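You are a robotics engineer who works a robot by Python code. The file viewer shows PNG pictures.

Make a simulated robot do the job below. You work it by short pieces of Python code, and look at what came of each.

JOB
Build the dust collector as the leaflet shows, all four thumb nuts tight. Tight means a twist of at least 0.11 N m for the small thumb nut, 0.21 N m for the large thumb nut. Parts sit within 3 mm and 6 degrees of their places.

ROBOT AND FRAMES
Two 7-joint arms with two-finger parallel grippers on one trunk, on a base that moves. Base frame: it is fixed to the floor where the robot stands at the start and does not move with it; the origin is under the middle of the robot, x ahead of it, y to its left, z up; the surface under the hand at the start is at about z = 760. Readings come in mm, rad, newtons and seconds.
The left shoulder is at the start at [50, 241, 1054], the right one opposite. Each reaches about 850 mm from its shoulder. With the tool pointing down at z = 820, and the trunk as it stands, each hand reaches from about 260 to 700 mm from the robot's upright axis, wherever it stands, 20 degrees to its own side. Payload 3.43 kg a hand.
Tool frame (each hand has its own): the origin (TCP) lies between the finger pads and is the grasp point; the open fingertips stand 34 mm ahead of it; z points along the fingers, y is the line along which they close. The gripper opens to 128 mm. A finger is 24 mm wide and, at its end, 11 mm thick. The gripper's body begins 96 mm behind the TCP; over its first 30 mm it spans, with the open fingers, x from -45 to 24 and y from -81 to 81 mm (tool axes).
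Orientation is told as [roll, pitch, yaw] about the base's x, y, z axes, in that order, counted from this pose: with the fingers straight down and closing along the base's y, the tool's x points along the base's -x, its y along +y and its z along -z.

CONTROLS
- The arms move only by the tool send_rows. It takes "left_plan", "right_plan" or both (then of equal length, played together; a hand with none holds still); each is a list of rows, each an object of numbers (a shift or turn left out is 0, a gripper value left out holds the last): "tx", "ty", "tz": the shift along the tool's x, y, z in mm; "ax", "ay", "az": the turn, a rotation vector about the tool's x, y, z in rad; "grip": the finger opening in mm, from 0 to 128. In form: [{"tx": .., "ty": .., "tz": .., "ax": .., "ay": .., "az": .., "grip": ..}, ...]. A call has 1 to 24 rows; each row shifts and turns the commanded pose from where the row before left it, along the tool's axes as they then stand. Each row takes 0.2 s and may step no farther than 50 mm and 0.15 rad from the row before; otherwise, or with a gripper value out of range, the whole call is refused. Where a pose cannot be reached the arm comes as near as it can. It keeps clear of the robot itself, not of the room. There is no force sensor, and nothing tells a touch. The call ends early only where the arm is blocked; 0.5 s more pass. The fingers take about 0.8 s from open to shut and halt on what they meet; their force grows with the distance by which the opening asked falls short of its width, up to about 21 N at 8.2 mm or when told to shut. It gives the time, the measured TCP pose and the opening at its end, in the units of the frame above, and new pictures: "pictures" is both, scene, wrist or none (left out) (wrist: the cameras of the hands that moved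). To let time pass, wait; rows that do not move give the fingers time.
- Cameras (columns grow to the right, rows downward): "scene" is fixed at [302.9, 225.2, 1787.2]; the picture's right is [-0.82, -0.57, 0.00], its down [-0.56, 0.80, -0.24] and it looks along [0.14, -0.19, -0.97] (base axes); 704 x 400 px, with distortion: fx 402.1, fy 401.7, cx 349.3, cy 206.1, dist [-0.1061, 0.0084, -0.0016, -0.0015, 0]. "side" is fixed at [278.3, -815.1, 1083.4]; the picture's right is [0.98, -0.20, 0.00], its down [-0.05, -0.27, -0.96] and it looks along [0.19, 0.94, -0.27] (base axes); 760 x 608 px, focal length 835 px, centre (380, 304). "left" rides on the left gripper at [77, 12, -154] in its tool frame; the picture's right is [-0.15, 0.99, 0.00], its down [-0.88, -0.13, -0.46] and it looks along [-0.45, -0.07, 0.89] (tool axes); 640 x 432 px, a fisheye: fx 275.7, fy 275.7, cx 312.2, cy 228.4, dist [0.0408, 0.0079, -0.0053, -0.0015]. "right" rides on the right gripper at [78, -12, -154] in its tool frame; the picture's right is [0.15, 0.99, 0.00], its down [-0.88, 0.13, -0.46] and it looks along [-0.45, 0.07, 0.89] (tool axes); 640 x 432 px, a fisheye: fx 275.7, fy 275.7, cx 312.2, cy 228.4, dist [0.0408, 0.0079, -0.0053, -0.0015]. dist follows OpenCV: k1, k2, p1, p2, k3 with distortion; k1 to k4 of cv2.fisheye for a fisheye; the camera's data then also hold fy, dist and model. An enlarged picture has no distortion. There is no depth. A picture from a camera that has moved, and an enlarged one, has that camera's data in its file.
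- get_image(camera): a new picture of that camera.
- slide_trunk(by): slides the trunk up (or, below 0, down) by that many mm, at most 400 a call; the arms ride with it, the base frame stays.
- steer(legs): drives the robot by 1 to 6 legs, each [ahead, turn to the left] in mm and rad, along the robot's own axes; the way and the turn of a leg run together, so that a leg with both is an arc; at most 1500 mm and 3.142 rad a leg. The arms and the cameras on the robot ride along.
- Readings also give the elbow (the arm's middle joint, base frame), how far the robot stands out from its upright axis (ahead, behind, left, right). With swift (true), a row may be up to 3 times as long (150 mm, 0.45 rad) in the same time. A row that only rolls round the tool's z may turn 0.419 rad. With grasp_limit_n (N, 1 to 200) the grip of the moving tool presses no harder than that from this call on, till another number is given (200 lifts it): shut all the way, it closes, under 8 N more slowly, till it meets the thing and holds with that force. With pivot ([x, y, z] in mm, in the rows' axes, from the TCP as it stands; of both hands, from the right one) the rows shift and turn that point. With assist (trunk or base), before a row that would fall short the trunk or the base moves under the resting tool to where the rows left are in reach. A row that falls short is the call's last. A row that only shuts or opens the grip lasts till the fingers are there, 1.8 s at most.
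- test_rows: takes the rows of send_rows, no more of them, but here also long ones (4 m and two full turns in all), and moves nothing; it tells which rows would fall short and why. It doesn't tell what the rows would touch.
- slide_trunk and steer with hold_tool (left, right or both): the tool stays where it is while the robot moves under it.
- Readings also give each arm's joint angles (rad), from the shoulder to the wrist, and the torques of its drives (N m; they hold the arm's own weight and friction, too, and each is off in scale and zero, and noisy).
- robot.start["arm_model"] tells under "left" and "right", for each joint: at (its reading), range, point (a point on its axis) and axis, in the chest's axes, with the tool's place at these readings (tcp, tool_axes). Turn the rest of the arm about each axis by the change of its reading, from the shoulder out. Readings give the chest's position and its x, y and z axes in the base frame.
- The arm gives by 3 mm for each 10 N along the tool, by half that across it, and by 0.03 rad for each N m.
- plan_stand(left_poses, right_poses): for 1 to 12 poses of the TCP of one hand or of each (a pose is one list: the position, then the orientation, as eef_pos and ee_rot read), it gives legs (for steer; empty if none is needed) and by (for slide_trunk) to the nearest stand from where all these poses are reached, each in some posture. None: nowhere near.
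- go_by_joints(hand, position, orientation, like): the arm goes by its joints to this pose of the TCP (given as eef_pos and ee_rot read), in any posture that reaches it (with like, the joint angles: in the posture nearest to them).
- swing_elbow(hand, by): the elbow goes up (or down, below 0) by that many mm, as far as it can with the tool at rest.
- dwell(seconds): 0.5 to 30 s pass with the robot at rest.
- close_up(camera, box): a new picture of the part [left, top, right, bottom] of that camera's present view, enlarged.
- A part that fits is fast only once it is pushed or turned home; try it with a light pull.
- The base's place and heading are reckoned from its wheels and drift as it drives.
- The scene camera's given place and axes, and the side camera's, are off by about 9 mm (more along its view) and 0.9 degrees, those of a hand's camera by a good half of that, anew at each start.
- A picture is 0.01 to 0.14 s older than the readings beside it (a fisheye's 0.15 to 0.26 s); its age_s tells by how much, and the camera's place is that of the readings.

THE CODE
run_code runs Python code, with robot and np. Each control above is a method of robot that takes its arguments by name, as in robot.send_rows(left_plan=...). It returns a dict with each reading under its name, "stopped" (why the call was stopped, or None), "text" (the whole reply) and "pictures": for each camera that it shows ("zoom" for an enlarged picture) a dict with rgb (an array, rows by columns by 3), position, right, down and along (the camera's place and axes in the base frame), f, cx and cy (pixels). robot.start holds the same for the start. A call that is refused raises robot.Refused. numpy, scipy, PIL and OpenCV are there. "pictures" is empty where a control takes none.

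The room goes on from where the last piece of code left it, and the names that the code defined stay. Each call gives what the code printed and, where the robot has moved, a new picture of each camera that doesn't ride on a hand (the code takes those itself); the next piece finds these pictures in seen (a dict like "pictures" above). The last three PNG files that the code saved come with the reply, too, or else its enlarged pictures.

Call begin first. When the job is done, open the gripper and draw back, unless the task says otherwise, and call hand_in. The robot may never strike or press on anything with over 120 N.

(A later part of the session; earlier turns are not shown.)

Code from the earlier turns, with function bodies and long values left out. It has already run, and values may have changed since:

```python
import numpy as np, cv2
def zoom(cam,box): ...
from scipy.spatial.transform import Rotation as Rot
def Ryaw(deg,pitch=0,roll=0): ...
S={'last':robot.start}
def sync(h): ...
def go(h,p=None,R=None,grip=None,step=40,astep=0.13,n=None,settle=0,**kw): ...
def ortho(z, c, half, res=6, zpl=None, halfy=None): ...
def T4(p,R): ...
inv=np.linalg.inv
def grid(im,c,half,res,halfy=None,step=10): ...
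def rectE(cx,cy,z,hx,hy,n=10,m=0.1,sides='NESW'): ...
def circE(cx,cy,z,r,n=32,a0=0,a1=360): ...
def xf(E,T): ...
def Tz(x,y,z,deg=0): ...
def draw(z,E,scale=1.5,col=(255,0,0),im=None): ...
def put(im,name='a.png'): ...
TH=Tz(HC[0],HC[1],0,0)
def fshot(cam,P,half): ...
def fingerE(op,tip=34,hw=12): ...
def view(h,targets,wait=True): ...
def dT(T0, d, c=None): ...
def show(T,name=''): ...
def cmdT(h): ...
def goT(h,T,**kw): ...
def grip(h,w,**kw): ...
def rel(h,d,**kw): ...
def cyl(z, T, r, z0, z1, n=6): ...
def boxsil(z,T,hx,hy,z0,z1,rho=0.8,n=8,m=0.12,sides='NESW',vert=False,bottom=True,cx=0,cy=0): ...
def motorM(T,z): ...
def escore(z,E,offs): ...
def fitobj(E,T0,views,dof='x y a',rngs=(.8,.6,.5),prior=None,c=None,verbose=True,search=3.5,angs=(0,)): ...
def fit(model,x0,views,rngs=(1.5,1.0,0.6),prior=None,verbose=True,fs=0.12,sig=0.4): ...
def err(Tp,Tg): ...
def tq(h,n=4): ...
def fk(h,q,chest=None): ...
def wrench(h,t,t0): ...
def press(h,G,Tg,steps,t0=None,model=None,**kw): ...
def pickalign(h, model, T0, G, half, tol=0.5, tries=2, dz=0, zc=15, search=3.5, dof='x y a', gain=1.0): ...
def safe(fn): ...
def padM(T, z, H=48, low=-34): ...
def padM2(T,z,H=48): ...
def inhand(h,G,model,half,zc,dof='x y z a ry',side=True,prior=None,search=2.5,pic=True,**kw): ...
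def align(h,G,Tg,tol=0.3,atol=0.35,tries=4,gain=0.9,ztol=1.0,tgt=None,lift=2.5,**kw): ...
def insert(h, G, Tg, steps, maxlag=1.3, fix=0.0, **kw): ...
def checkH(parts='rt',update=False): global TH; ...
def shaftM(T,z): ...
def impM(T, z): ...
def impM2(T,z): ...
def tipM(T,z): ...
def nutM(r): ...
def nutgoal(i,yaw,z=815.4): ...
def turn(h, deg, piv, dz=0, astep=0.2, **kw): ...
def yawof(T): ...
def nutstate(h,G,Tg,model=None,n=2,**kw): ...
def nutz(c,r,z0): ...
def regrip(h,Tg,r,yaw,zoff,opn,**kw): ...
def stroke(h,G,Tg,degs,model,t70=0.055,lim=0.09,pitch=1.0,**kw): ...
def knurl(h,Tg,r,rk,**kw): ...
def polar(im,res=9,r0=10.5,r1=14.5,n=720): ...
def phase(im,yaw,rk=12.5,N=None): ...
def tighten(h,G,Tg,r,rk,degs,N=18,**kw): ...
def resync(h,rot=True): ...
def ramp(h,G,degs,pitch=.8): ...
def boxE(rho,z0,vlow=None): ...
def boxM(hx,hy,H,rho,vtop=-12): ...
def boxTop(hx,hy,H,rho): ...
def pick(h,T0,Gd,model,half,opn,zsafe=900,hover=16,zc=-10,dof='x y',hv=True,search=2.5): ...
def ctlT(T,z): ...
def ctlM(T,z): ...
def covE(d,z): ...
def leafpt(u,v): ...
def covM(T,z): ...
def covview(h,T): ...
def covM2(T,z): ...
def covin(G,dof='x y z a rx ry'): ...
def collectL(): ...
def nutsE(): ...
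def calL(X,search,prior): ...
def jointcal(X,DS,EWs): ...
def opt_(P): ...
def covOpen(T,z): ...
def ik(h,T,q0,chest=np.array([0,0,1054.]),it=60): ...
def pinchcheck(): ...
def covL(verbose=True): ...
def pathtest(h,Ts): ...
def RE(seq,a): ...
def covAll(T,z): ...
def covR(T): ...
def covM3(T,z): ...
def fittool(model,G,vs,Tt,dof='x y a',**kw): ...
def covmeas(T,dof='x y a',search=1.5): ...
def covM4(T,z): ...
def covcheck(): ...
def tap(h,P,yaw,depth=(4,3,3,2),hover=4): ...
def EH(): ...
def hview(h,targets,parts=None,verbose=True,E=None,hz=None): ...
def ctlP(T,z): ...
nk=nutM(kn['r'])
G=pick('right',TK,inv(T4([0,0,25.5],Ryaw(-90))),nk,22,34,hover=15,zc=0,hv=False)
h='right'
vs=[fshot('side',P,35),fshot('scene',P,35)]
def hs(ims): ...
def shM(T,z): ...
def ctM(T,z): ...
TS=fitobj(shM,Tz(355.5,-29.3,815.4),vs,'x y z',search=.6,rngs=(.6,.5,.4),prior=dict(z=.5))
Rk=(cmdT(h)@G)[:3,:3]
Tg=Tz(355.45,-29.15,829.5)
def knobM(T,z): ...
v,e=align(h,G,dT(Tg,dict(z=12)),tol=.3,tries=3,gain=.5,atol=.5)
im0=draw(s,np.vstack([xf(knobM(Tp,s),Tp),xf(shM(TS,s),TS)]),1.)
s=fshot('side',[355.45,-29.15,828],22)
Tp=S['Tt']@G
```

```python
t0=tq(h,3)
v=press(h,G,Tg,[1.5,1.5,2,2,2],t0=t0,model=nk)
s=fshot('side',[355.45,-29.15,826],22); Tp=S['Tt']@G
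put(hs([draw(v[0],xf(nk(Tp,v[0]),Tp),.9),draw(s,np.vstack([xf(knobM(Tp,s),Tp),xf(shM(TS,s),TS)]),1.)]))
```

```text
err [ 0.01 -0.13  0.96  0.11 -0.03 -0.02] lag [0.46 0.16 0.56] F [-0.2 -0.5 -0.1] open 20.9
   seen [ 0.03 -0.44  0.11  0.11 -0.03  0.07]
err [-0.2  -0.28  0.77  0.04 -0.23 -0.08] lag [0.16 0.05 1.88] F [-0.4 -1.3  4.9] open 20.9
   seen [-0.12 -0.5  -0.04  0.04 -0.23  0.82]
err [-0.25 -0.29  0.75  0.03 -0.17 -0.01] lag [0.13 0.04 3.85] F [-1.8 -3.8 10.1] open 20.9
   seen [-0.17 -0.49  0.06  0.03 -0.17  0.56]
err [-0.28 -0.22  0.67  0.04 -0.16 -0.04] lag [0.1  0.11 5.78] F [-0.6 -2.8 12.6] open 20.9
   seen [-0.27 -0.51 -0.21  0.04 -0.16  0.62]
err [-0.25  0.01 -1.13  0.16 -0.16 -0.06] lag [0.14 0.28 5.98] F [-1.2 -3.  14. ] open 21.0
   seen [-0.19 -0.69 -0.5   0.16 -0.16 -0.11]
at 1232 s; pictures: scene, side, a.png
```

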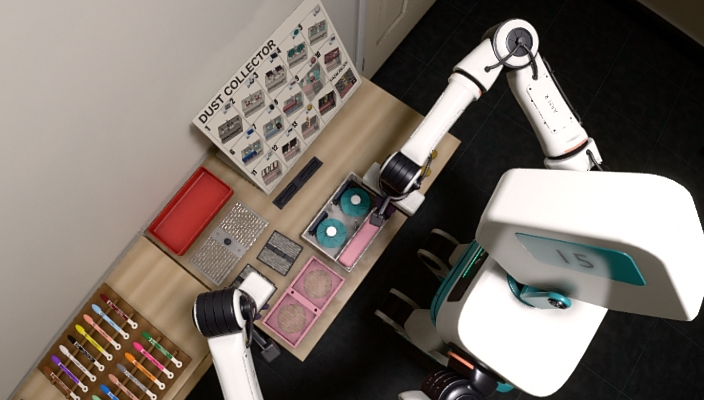

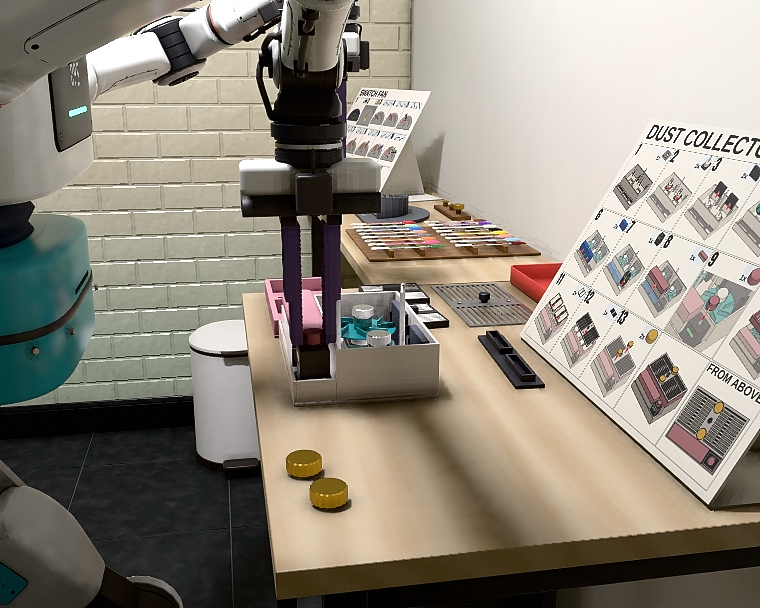

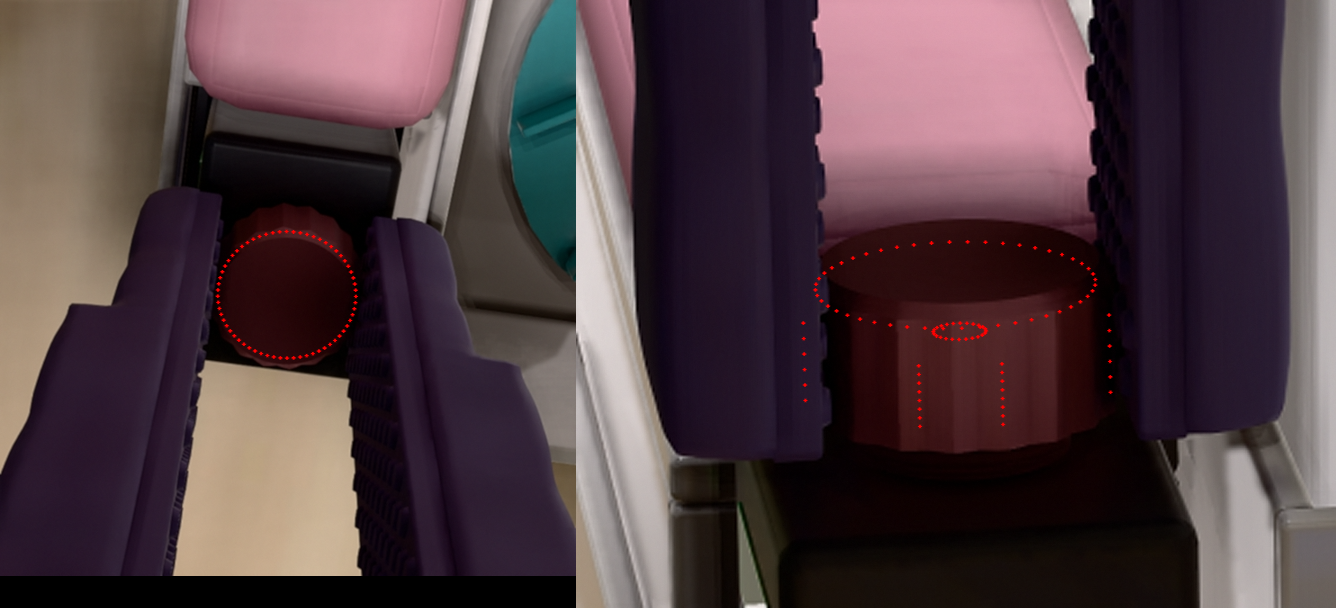

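```python
rel(h,[0,0,5],step=3); grip(h,30); rel(h,[0,0,45],step=10)
def knobz():
    vs=[fshot('side',[355.45,-29.15,824],20)]
    T=fitobj(lambda T,z:circE(0,0,0,10.07,64),Tz(355.4,-29.3,830.1),vs,'x z',search=0,rngs=(1.2,.8,.5,.4),verbose=False); show(T,'knob'); print(S['fit']); return vs[0],T
s0,T0_=knobz()
grip(h,0)
tap(h,[355.4,-29.3,830.1],-90,depth=(4,3,3,3,2))
s1,T1_=knobz()
put(hs([draw(s0,xf(nk(T0_,s0),T0_),1.),draw(s1,xf(nk(T1_,s1),T1_),1.)]))
```

```text
knob [355.45 -29.3  830.32] [0. 0. 0.]
(59, 0.9830508474576272)
 err [ 0.66 -0.02  9.77  0.08 -0.02 -0.06] 239 0.72
 err [-0.18  0.34  0.86  0.06 -0.02 -0.01] 233 0.72
   z 1.11 F -0.5;   z -0.24 F 4.5;   z -0.39 F 12.1;   z -0.51 F 19.2;   z -0.57 F 23.4;
knob [355.44 -29.3  830.34] [0. 0. 0.]
(61, 0.9016393442622951)
at 1251 s; pictures: scene, side, a.png
```

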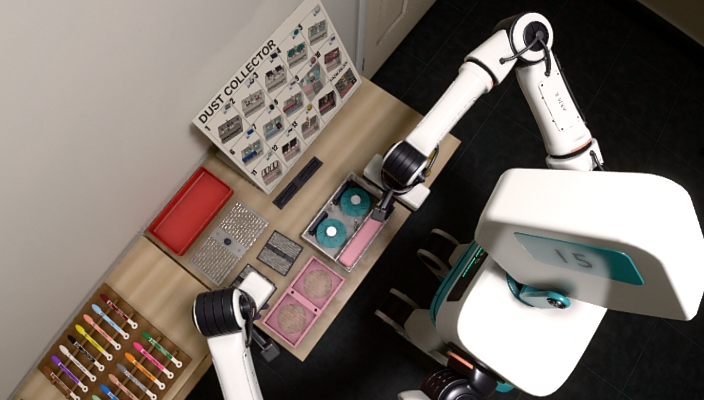

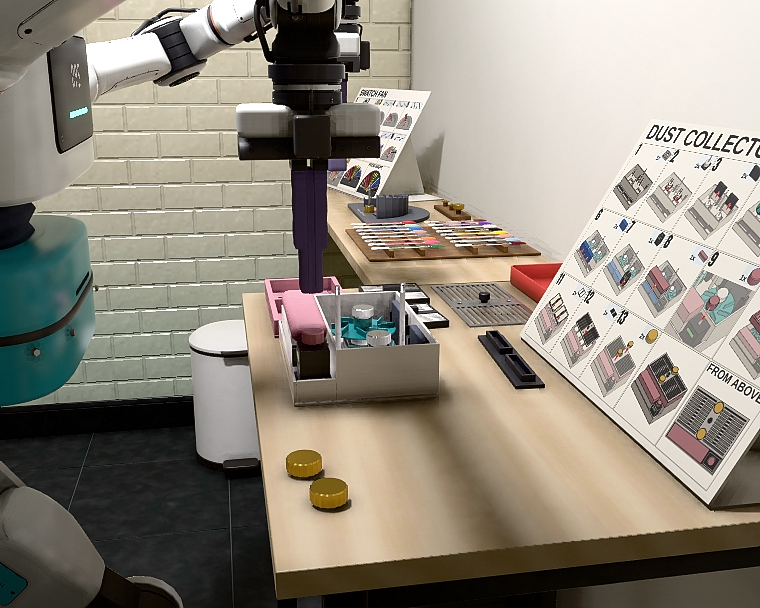

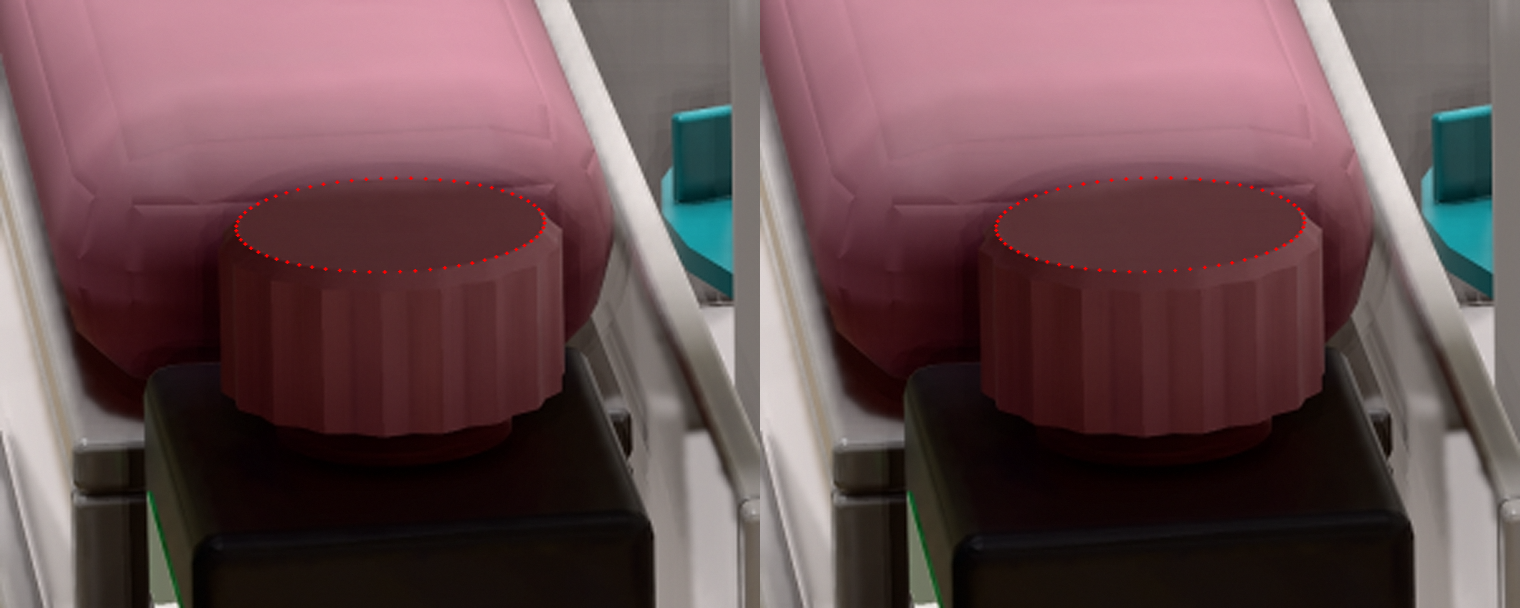

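```python
import os,glob
print(sorted(glob.glob('*.png'))[-30:])
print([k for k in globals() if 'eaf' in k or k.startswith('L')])
z1=zoom('side',[630,230,760,334]); z2=zoom('side',[530,270,660,374]); z3=zoom('side',[620,340,760,452])
g=lambda im,p:(255*(im/255.)**p).astype(np.uint8)
put(hs([z1['rgb'],z2['rgb']]),'a.png'); put(hs([z3['rgb'],g(s1['rgb'],.45)]),'b.png')
```

```text
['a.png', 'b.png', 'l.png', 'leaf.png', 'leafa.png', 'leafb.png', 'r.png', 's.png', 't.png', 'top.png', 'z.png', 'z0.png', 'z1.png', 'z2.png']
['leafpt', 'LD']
at 1251 s; pictures: a.png, b.png
```

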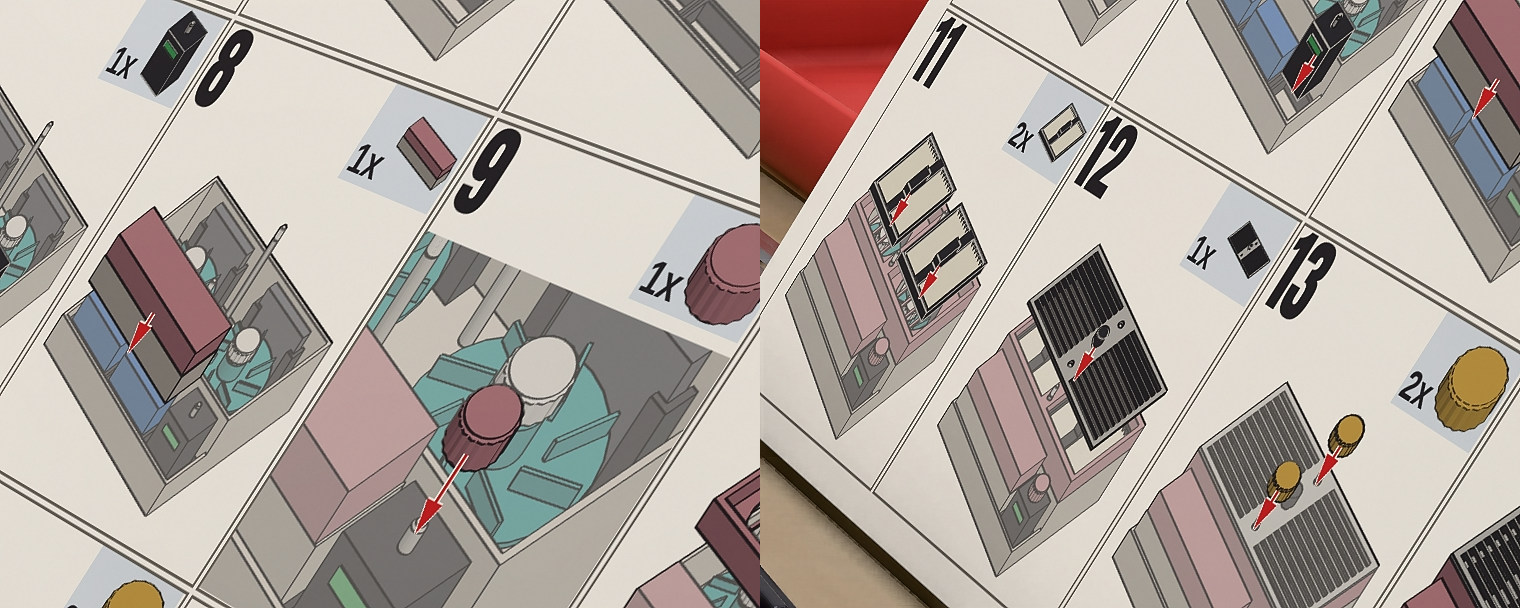

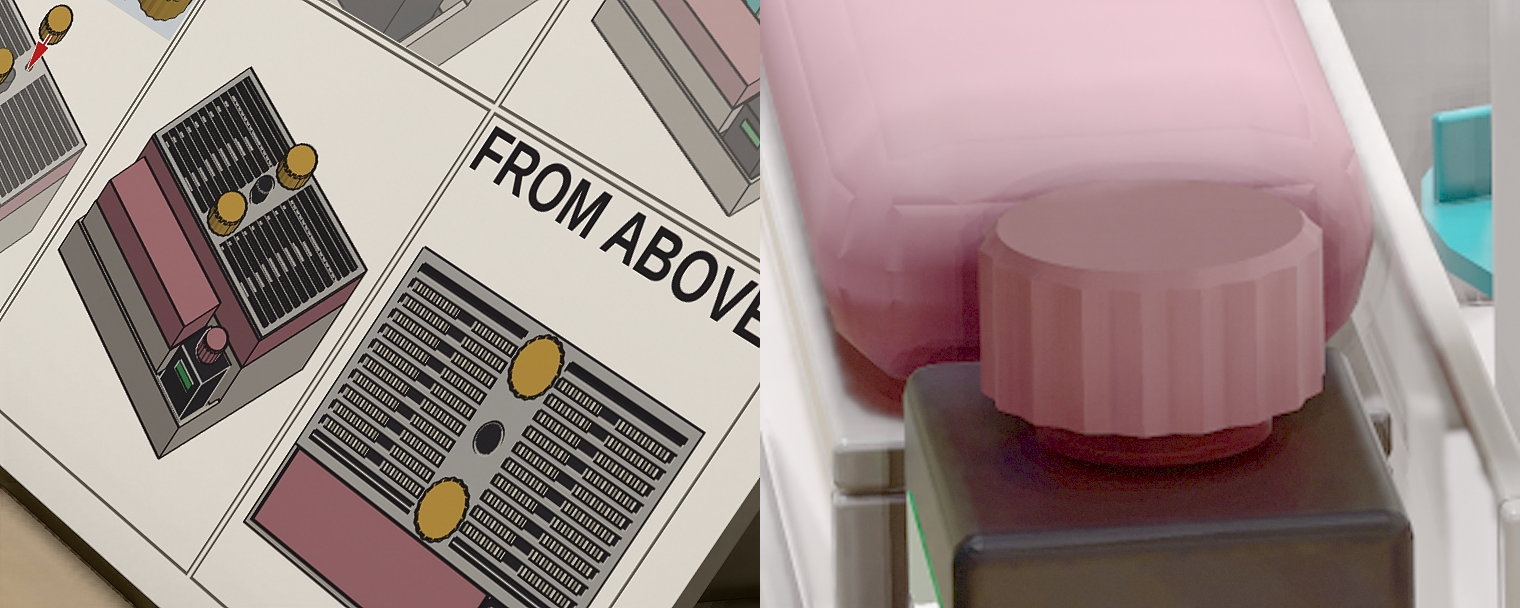

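```python
Tk=Tz(355.45,-29.3,830.3); Gd=inv(T4([0,0,26.5],Ryaw(-90)))
grip(h,30)
goT(h,dT(Tk,dict(z=16))@inv(Gd),step=20)
v,e=align(h,Gd,dT(Tk,dict(z=14)),tol=.5,tries=2,gain=.5,atol=.6)
rel(h,[0,0,-14],step=5); v=hview(h,[]); print(np.round(err(S['Tt']@Gd,Tk),2))
print(grip(h,0,grasp_limit_n=6))
t0=tq(h,2); ims=[]
for dz in (1.5,1.5):
    rel(h,[0,0,dz],n=2); t=tq(h,1); hview(h,[],verbose=False); print(np.round(err(S['Tt']@Gd,Tk),2),np.round(wrench(h,t,t0)[:3],1)); s,T_=knobz()
ims.append(g(s['rgb'],.6))
for dz in (-3,-2):
    rel(h,[0,0,dz],n=3); t=tq(h,1); hview(h,[],verbose=False); print(np.round(err(S['Tt']@Gd,Tk),2),np.round(wrench(h,t,t0)[:3],1)); s,T_=knobz()
ims.append(g(s['rgb'],.6)); put(hs(ims))
```

```text
err [ 0.55  0.52  1.9   0.1  -0.09 -0.06] 229 0.68
 err [-0.18 -0.16  0.57  0.11 -0.12 -0.07] 230 0.68
tool [355.27 -29.52 856.69] [  0.11   0.16 -90.02]
  reading err [0.07 0.15 0.14] cmd err [-0.36 -0.3   0.21] (237, 0.6413502109704642)
[-0.13 -0.15 -0.11  0.16 -0.11 -0.02]
21.5
[-0.38 -0.2   0.08  0.25  0.08  0.01] [-0.6 -0.2 -1.7]
knob [355.47 -29.3  830.27] [0. 0. 0.]
(60, 0.95)
[-0.29 -0.86  1.99  0.18  0.11 -0.02] [-1.4 -3.  -4.1]
knob [355.59 -29.3  830.27] [0. 0. 0.]
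(61, 0.9672131147540983)
[-0.33 -0.84  1.82  0.18 -0.08 -0.05] [ 0.4 -3.5  4.4]
knob [355.57 -29.3  830.27] [0. 0. 0.]
(59, 0.9661016949152542)
[-0.36 -0.65  0.14  0.18 -0.15 -0.04] [-1.5 -5.3  5.9]
knob [355.56 -29.3  830.27] [0. 0. 0.]
(62, 0.8870967741935484)
at 1265 s; pictures: scene, side, a.png
```

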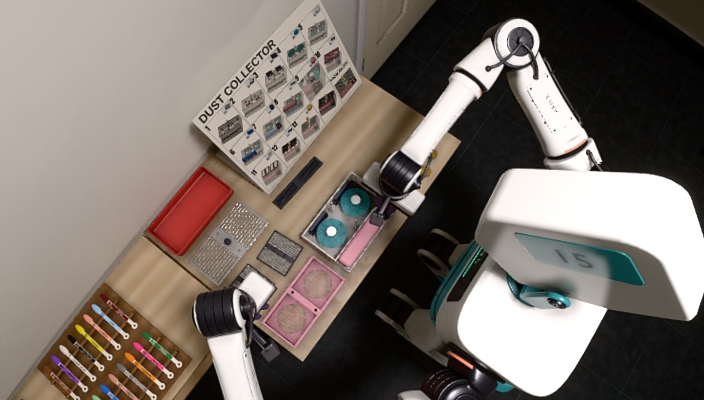

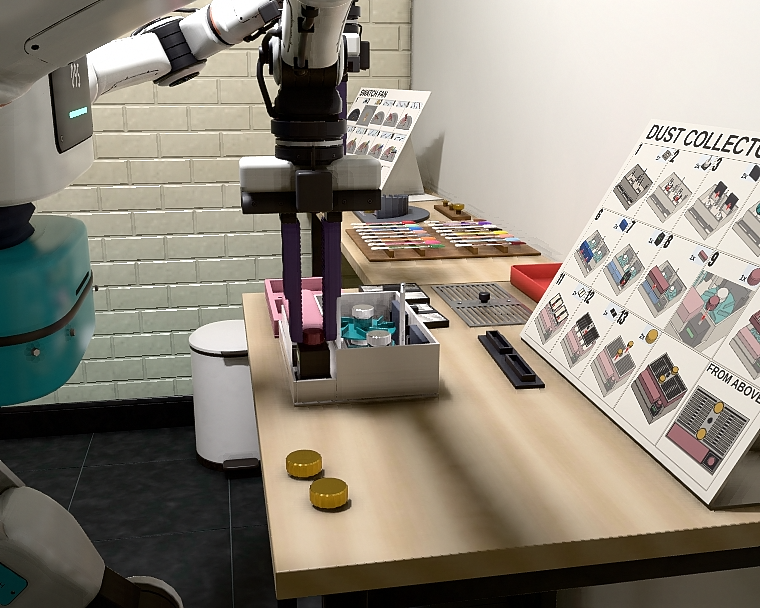

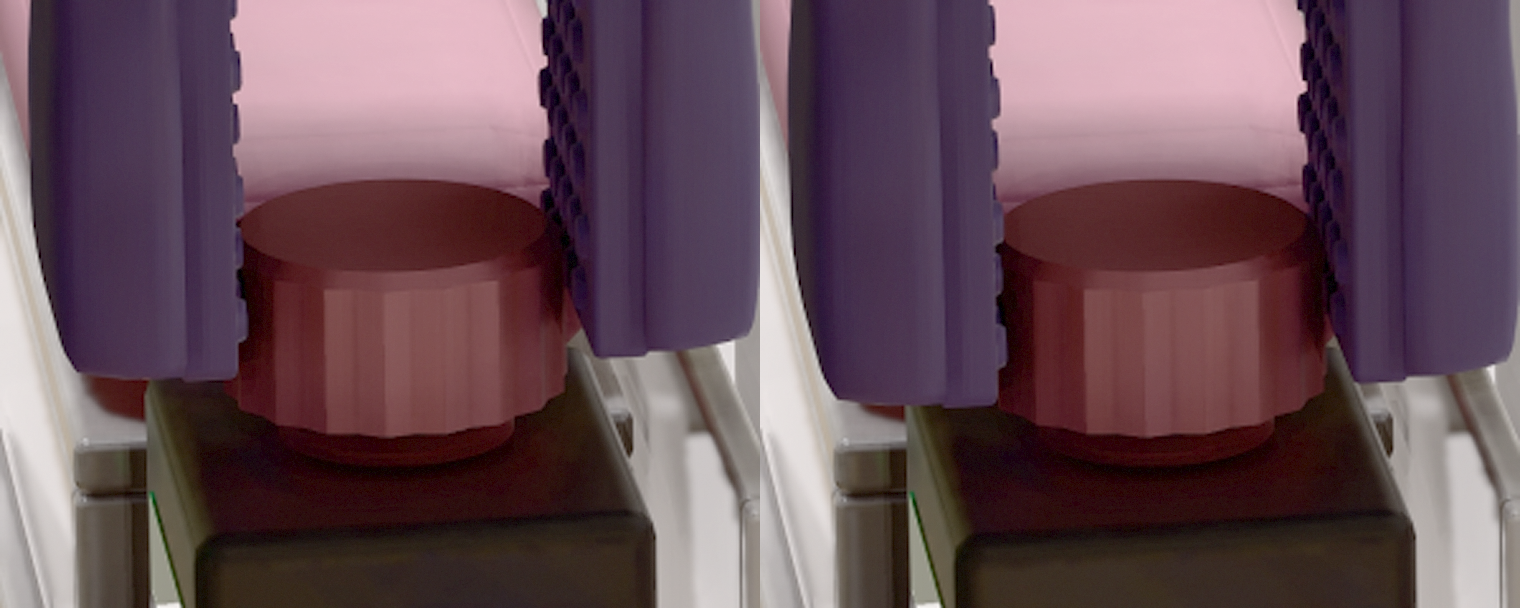

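```python
rel(h,[0,0,2],n=2); grip(h,32,grasp_limit_n=200); rel(h,[0,0,50],step=10)
s,T_=knobz()
go(h,[380,-260,960],Ryaw(-90),step=35)
checkH()
h='left'; sync(h)
go(h,[381,272,900],Ryaw(0),grip=30,step=30)
v=view(h,[([381,272,780],125),([381,222,780],65),([381,322,780],65),([381,272,780],55)])
put(hs([v[0]['rgb'],v[3]['rgb']]),'a.png'); 
put(grid(ortho(v[1:],[381,272,783.1],65,6,halfy=115),[381,272,783.1],65,6,halfy=115),'b.png')
```

```text
knob [355.53 -29.3  830.31] [0. 0. 0.]
(58, 0.9137931034482759)
housing moved [0.04 0.01 0.03] (492, 0.6565040650406504)
at 1271 s; pictures: scene, side, a.png, b.png
```

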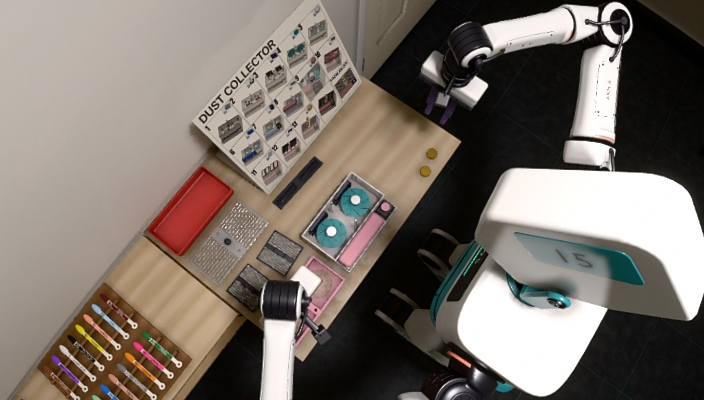

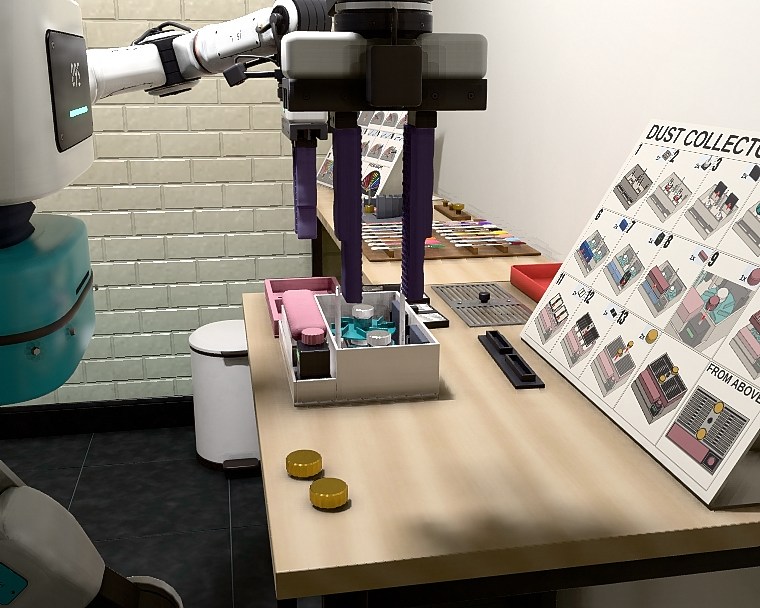

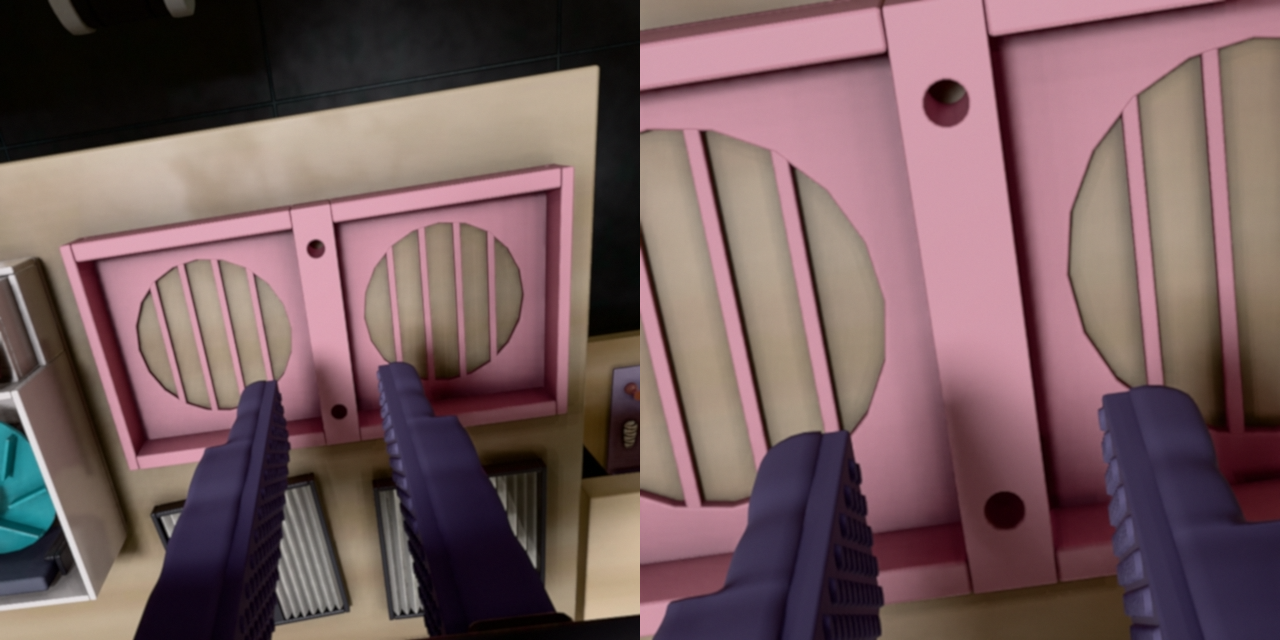

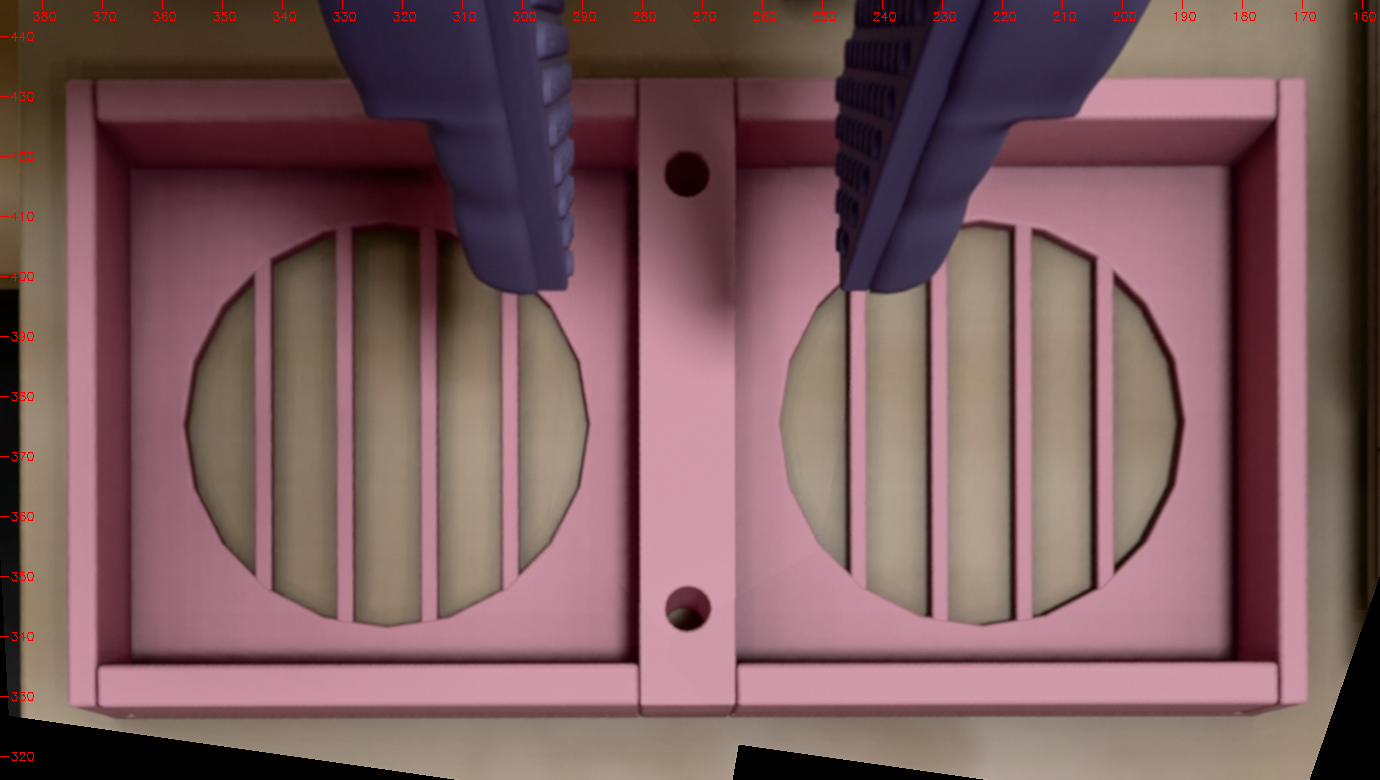

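```python
def frameE(hx=52.05,hy=103.1,ix=45.2,iy0=8.05,iy1=98.3,r=3.6):
    E=[rectE(0,0,0,hx,hy,20,m=.04)]
    for s in(-1,1):
        E+=[rectE(0,s*(iy0+iy1)/2,0,ix,(iy1-iy0)/2,12),circE(s*36,0,0,r,16)]
    return np.vstack(E)
frM=lambda T,z: frameE()
TF0=fitobj(frM,Tz(380.8,272.4,783.1),v[1:],'x y z a',search=1,prior=dict(z=1)); show(TF0)
d=fit(lambda d,z: xf(frameE(**d),TF0),dict(hx=52.05,hy=103.1,ix=45.2,iy0=8.05,iy1=98.3,r=3.6),v[1:],(.8,.6,.5))
FRD=d; FRE=frameE(**d); frM=lambda T,z: FRE
Gd=inv(T4([0,0,21],Ryaw(0)))
G=pick(h,TF0,Gd,frM,110,34,zsafe=880,hover=22,zc=0,dof='x y a',hv=False,search=2)
print(np.round(G,2))
v=view(h,[([381,272,783],60)]); Tp=S['Tt']@G
put(draw(v[0],xf(FRE,Tp),1.2))
```

```text
{'x': -0.06, 'y': -0.09, 'z': 0.45, 'a': 0.12} n 331 inl 0.85
 [380.54 272.51 783.55] [0.   0.   0.12]
{'hx': 52.11, 'hy': 103.02, 'ix': 45.18, 'iy0': 8.01, 'iy1': 98.32, 'r': 3.68} n 334 inl 0.89
 pick err [-0.79  1.35  1.16  0.03 -0.05 -0.08] part [ 0.31 -0.58 -0.06] 189 0.69
 pick err [ 0.15  0.12  1.17 -0.   -0.12 -0.07] part [ 0.62 -0.51 -0.08] 189 0.64
 pick err [-0.05  0.    2.05 -0.15 -0.13 -0.16] part [ 0.15 -0.31 -0.04] 178 0.53
 pick err [ 0.02  0.22  2.11 -0.15 -0.16 -0.17] part [ 0.11 -0.4  -0.01] 193 0.49
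 pick err [-0.01  0.2   2.1  -0.15 -0.13 -0.15] part [ 0.12 -0.39 -0.03] 188 0.49
grip 15.3
{'x': 0.06, 'y': 0.01, 'a': -0.09} n 191 inl 0.62
vs plan [-0.08 -0.13 -1.1   0.12  0.06  0.1 ]
[[-1.    0.   -0.    0.08]
 [ 0.    1.   -0.   -0.13]
 [ 0.   -0.   -1.   22.1 ]
 [ 0.    0.    0.    1.  ]]
at 1280 s; pictures: scene, side, a.png
```

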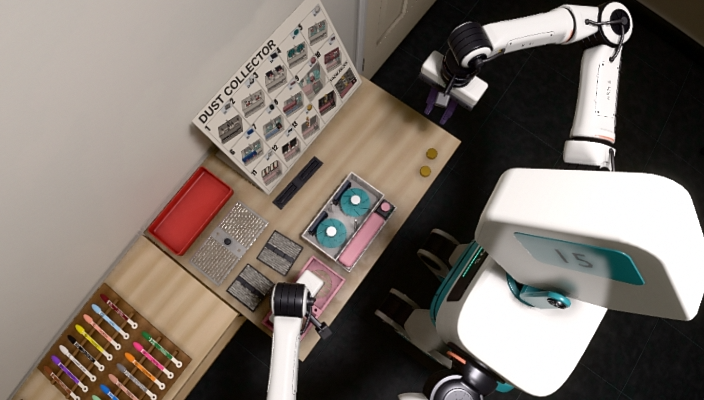

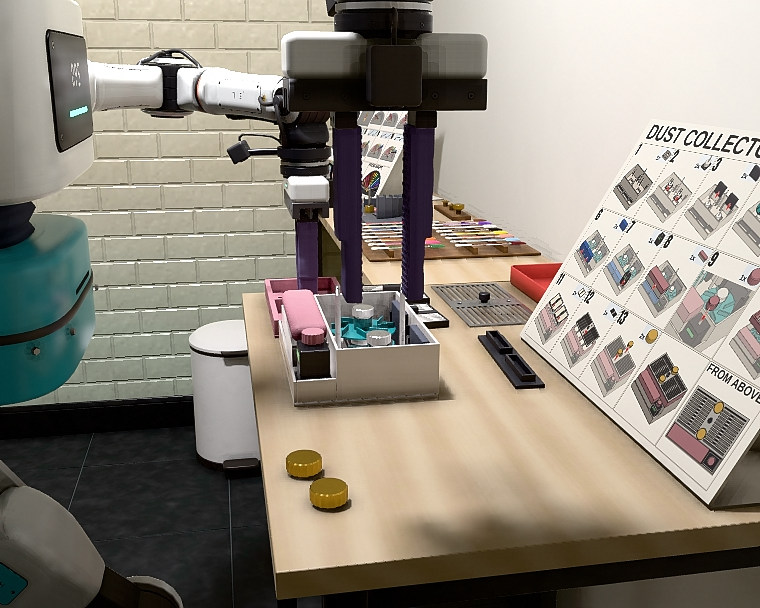

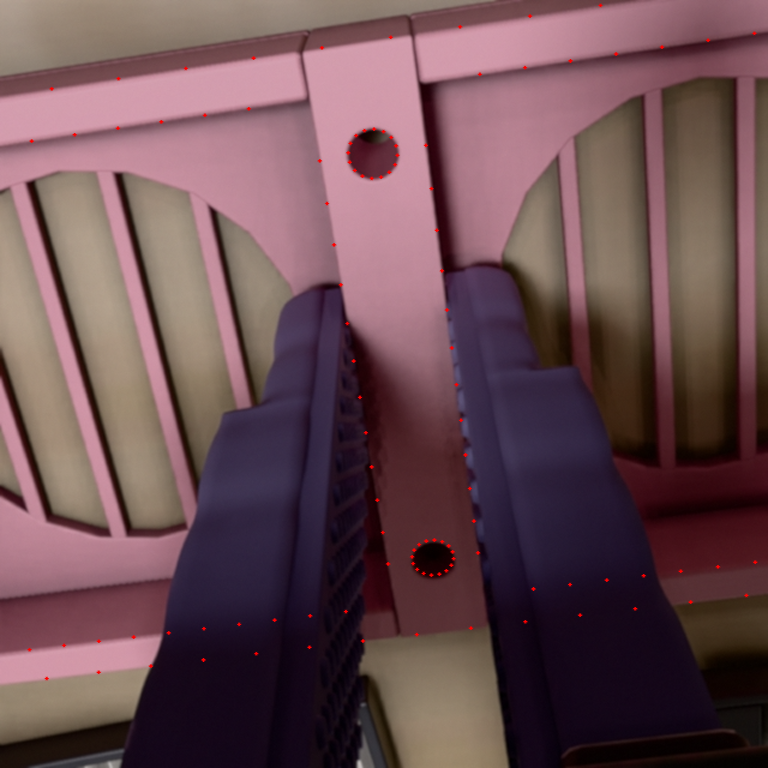

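```python
def gfit(h,G,model,pts,half,dof='x y z rx ry a',prior=None,search=1.5):
    Tq=cmdT(h)@G
    v=view(h,[((Tq@np.r_[p,1])[:3],half) for p in pts])
    Tp=fitobj(model,S['Tt']@G,v,dof,search=search,verbose=False,prior=prior,rngs=(1.5,1,.7,.5))
    print('in hand change',np.round(err(Tp,S['Tt']@G),2),S['fit']); return inv(S['Tt'])@Tp,v
rel(h,[0,0,7],step=3); print(S['last']['left_opening'])
G1,v=gfit(h,G,frM,[(0,50,0),(0,-50,0)],65)
assert abs(G1[2,3]-G[2,3])<3
go(h,[381,272,920],step=15)
G,v=gfit(h,G1,frM,[(0,50,0),(0,-50,0),(0,0,0)],62); print(np.round(G,3))
Tp=S['Tt']@G; show(Tp)
put(hs([draw(z,xf(FRE,Tp),1.1) for z in v[:2]]))
```

```text
15.3
in hand change [-0.06  0.07  0.67 -0.1   0.01 -0.03] (238, 0.726890756302521)
in hand change [ 0.12  0.02 -0.59  0.12 -0.18 -0.  ] (321, 0.7476635514018691)
[[-1.     0.001  0.002  0.022]
 [ 0.001  1.    -0.002 -0.037]
 [-0.002 -0.002 -1.    22.018]
 [ 0.     0.     0.     1.   ]]
 [381.32 272.71 898.05] [ 0.   -0.22 -0.01]
at 1284 s; pictures: scene, side, a.png
```

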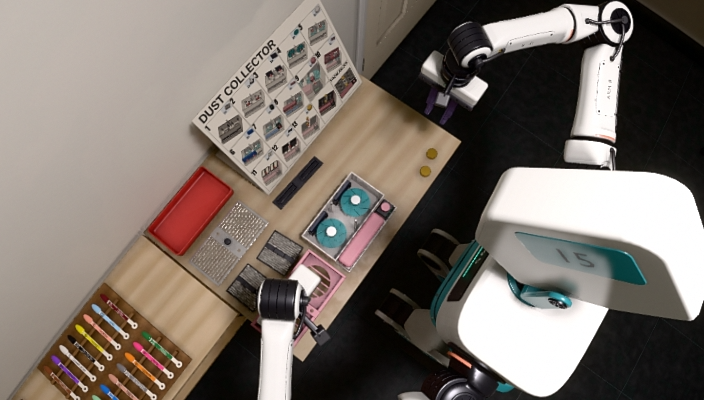

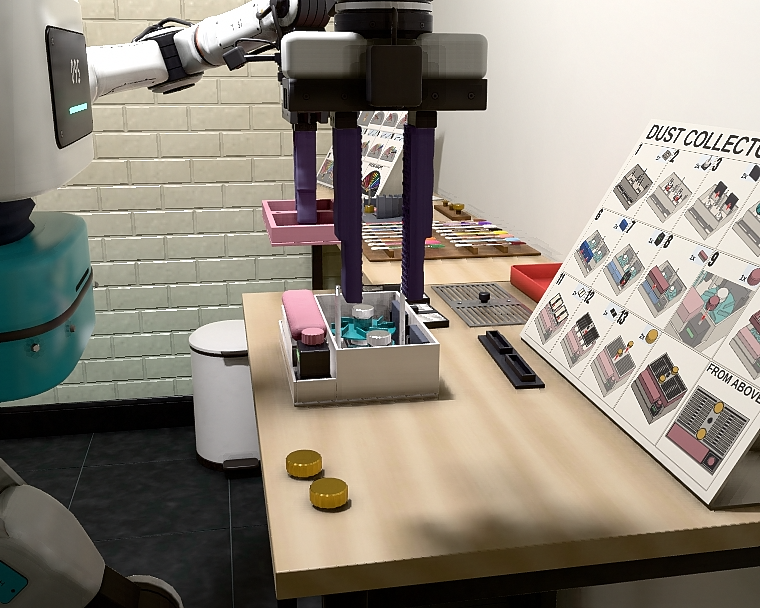

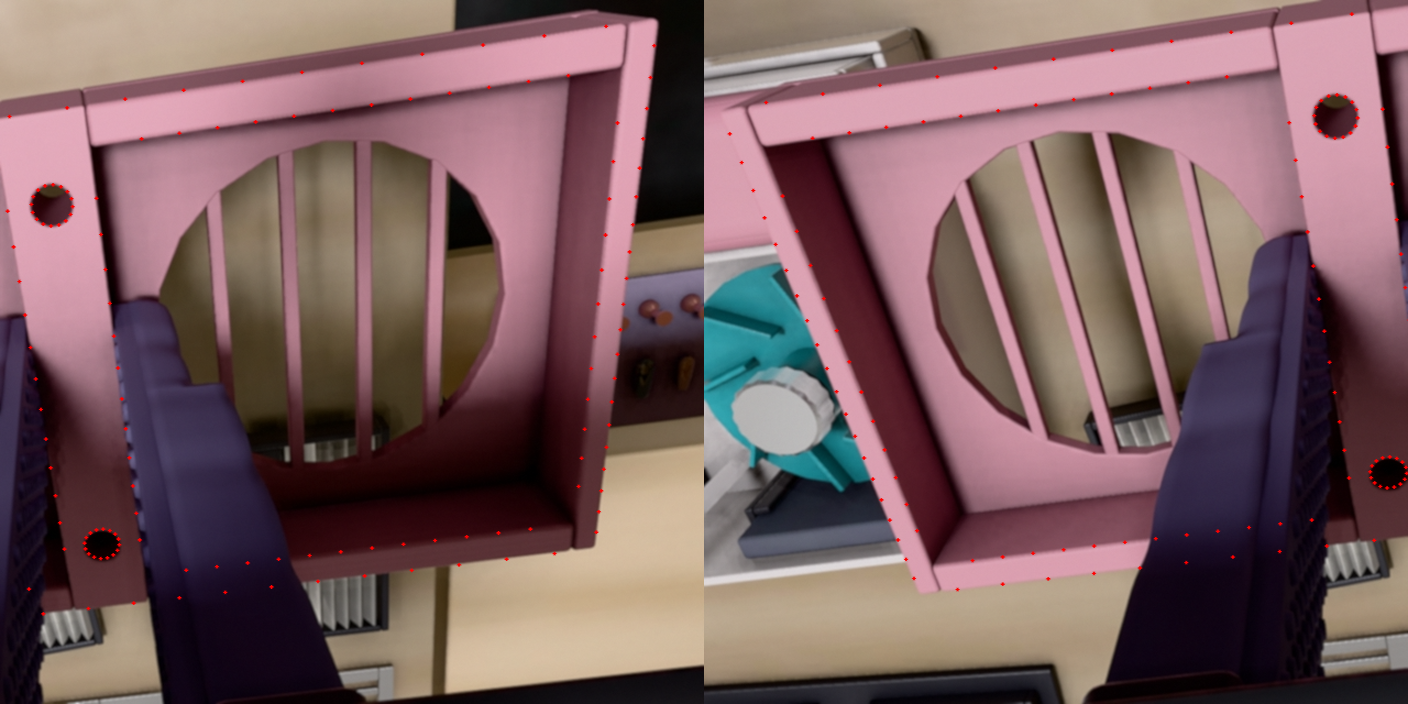

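```python
go('right',[380,-290,1050],Ryaw(-90),step=35)
show(TH)
TgF=TH@Tz(0,0,842.3); show(TgF)
print(pathtest(h,[dT(TgF,dict(z=55))@inv(G),TgF@inv(G)]))
goT(h,dT(TgF,dict(z=55))@inv(G),step=20)
v=view(h,[((TH@[-50,s*55,820,1])[:3],75) for s in(-1,1)])
Tp=S['Tt']@G; show(Tp)
fs=[fshot('side',[427,20,860],75),fshot('scene',[427,0,880],90)]
put(hs([draw(z,EH() if 0 else xf(EH(),TH),1.1) for z in v]),'a.png')
put(hs([draw(z,xf(FRE,Tp),1.) for z in fs]),'b.png')
```

```text
[427.02  46.57   0.  ] [ 0.   0.  -0.1]
 [427.02  46.57 842.3 ] [ 0.   0.  -0.1]
every row is in reach
 [425.64  45.86 897.51] [ 0.11 -0.17 -0.35]
at 1288 s; pictures: scene, side, a.png, b.png
```

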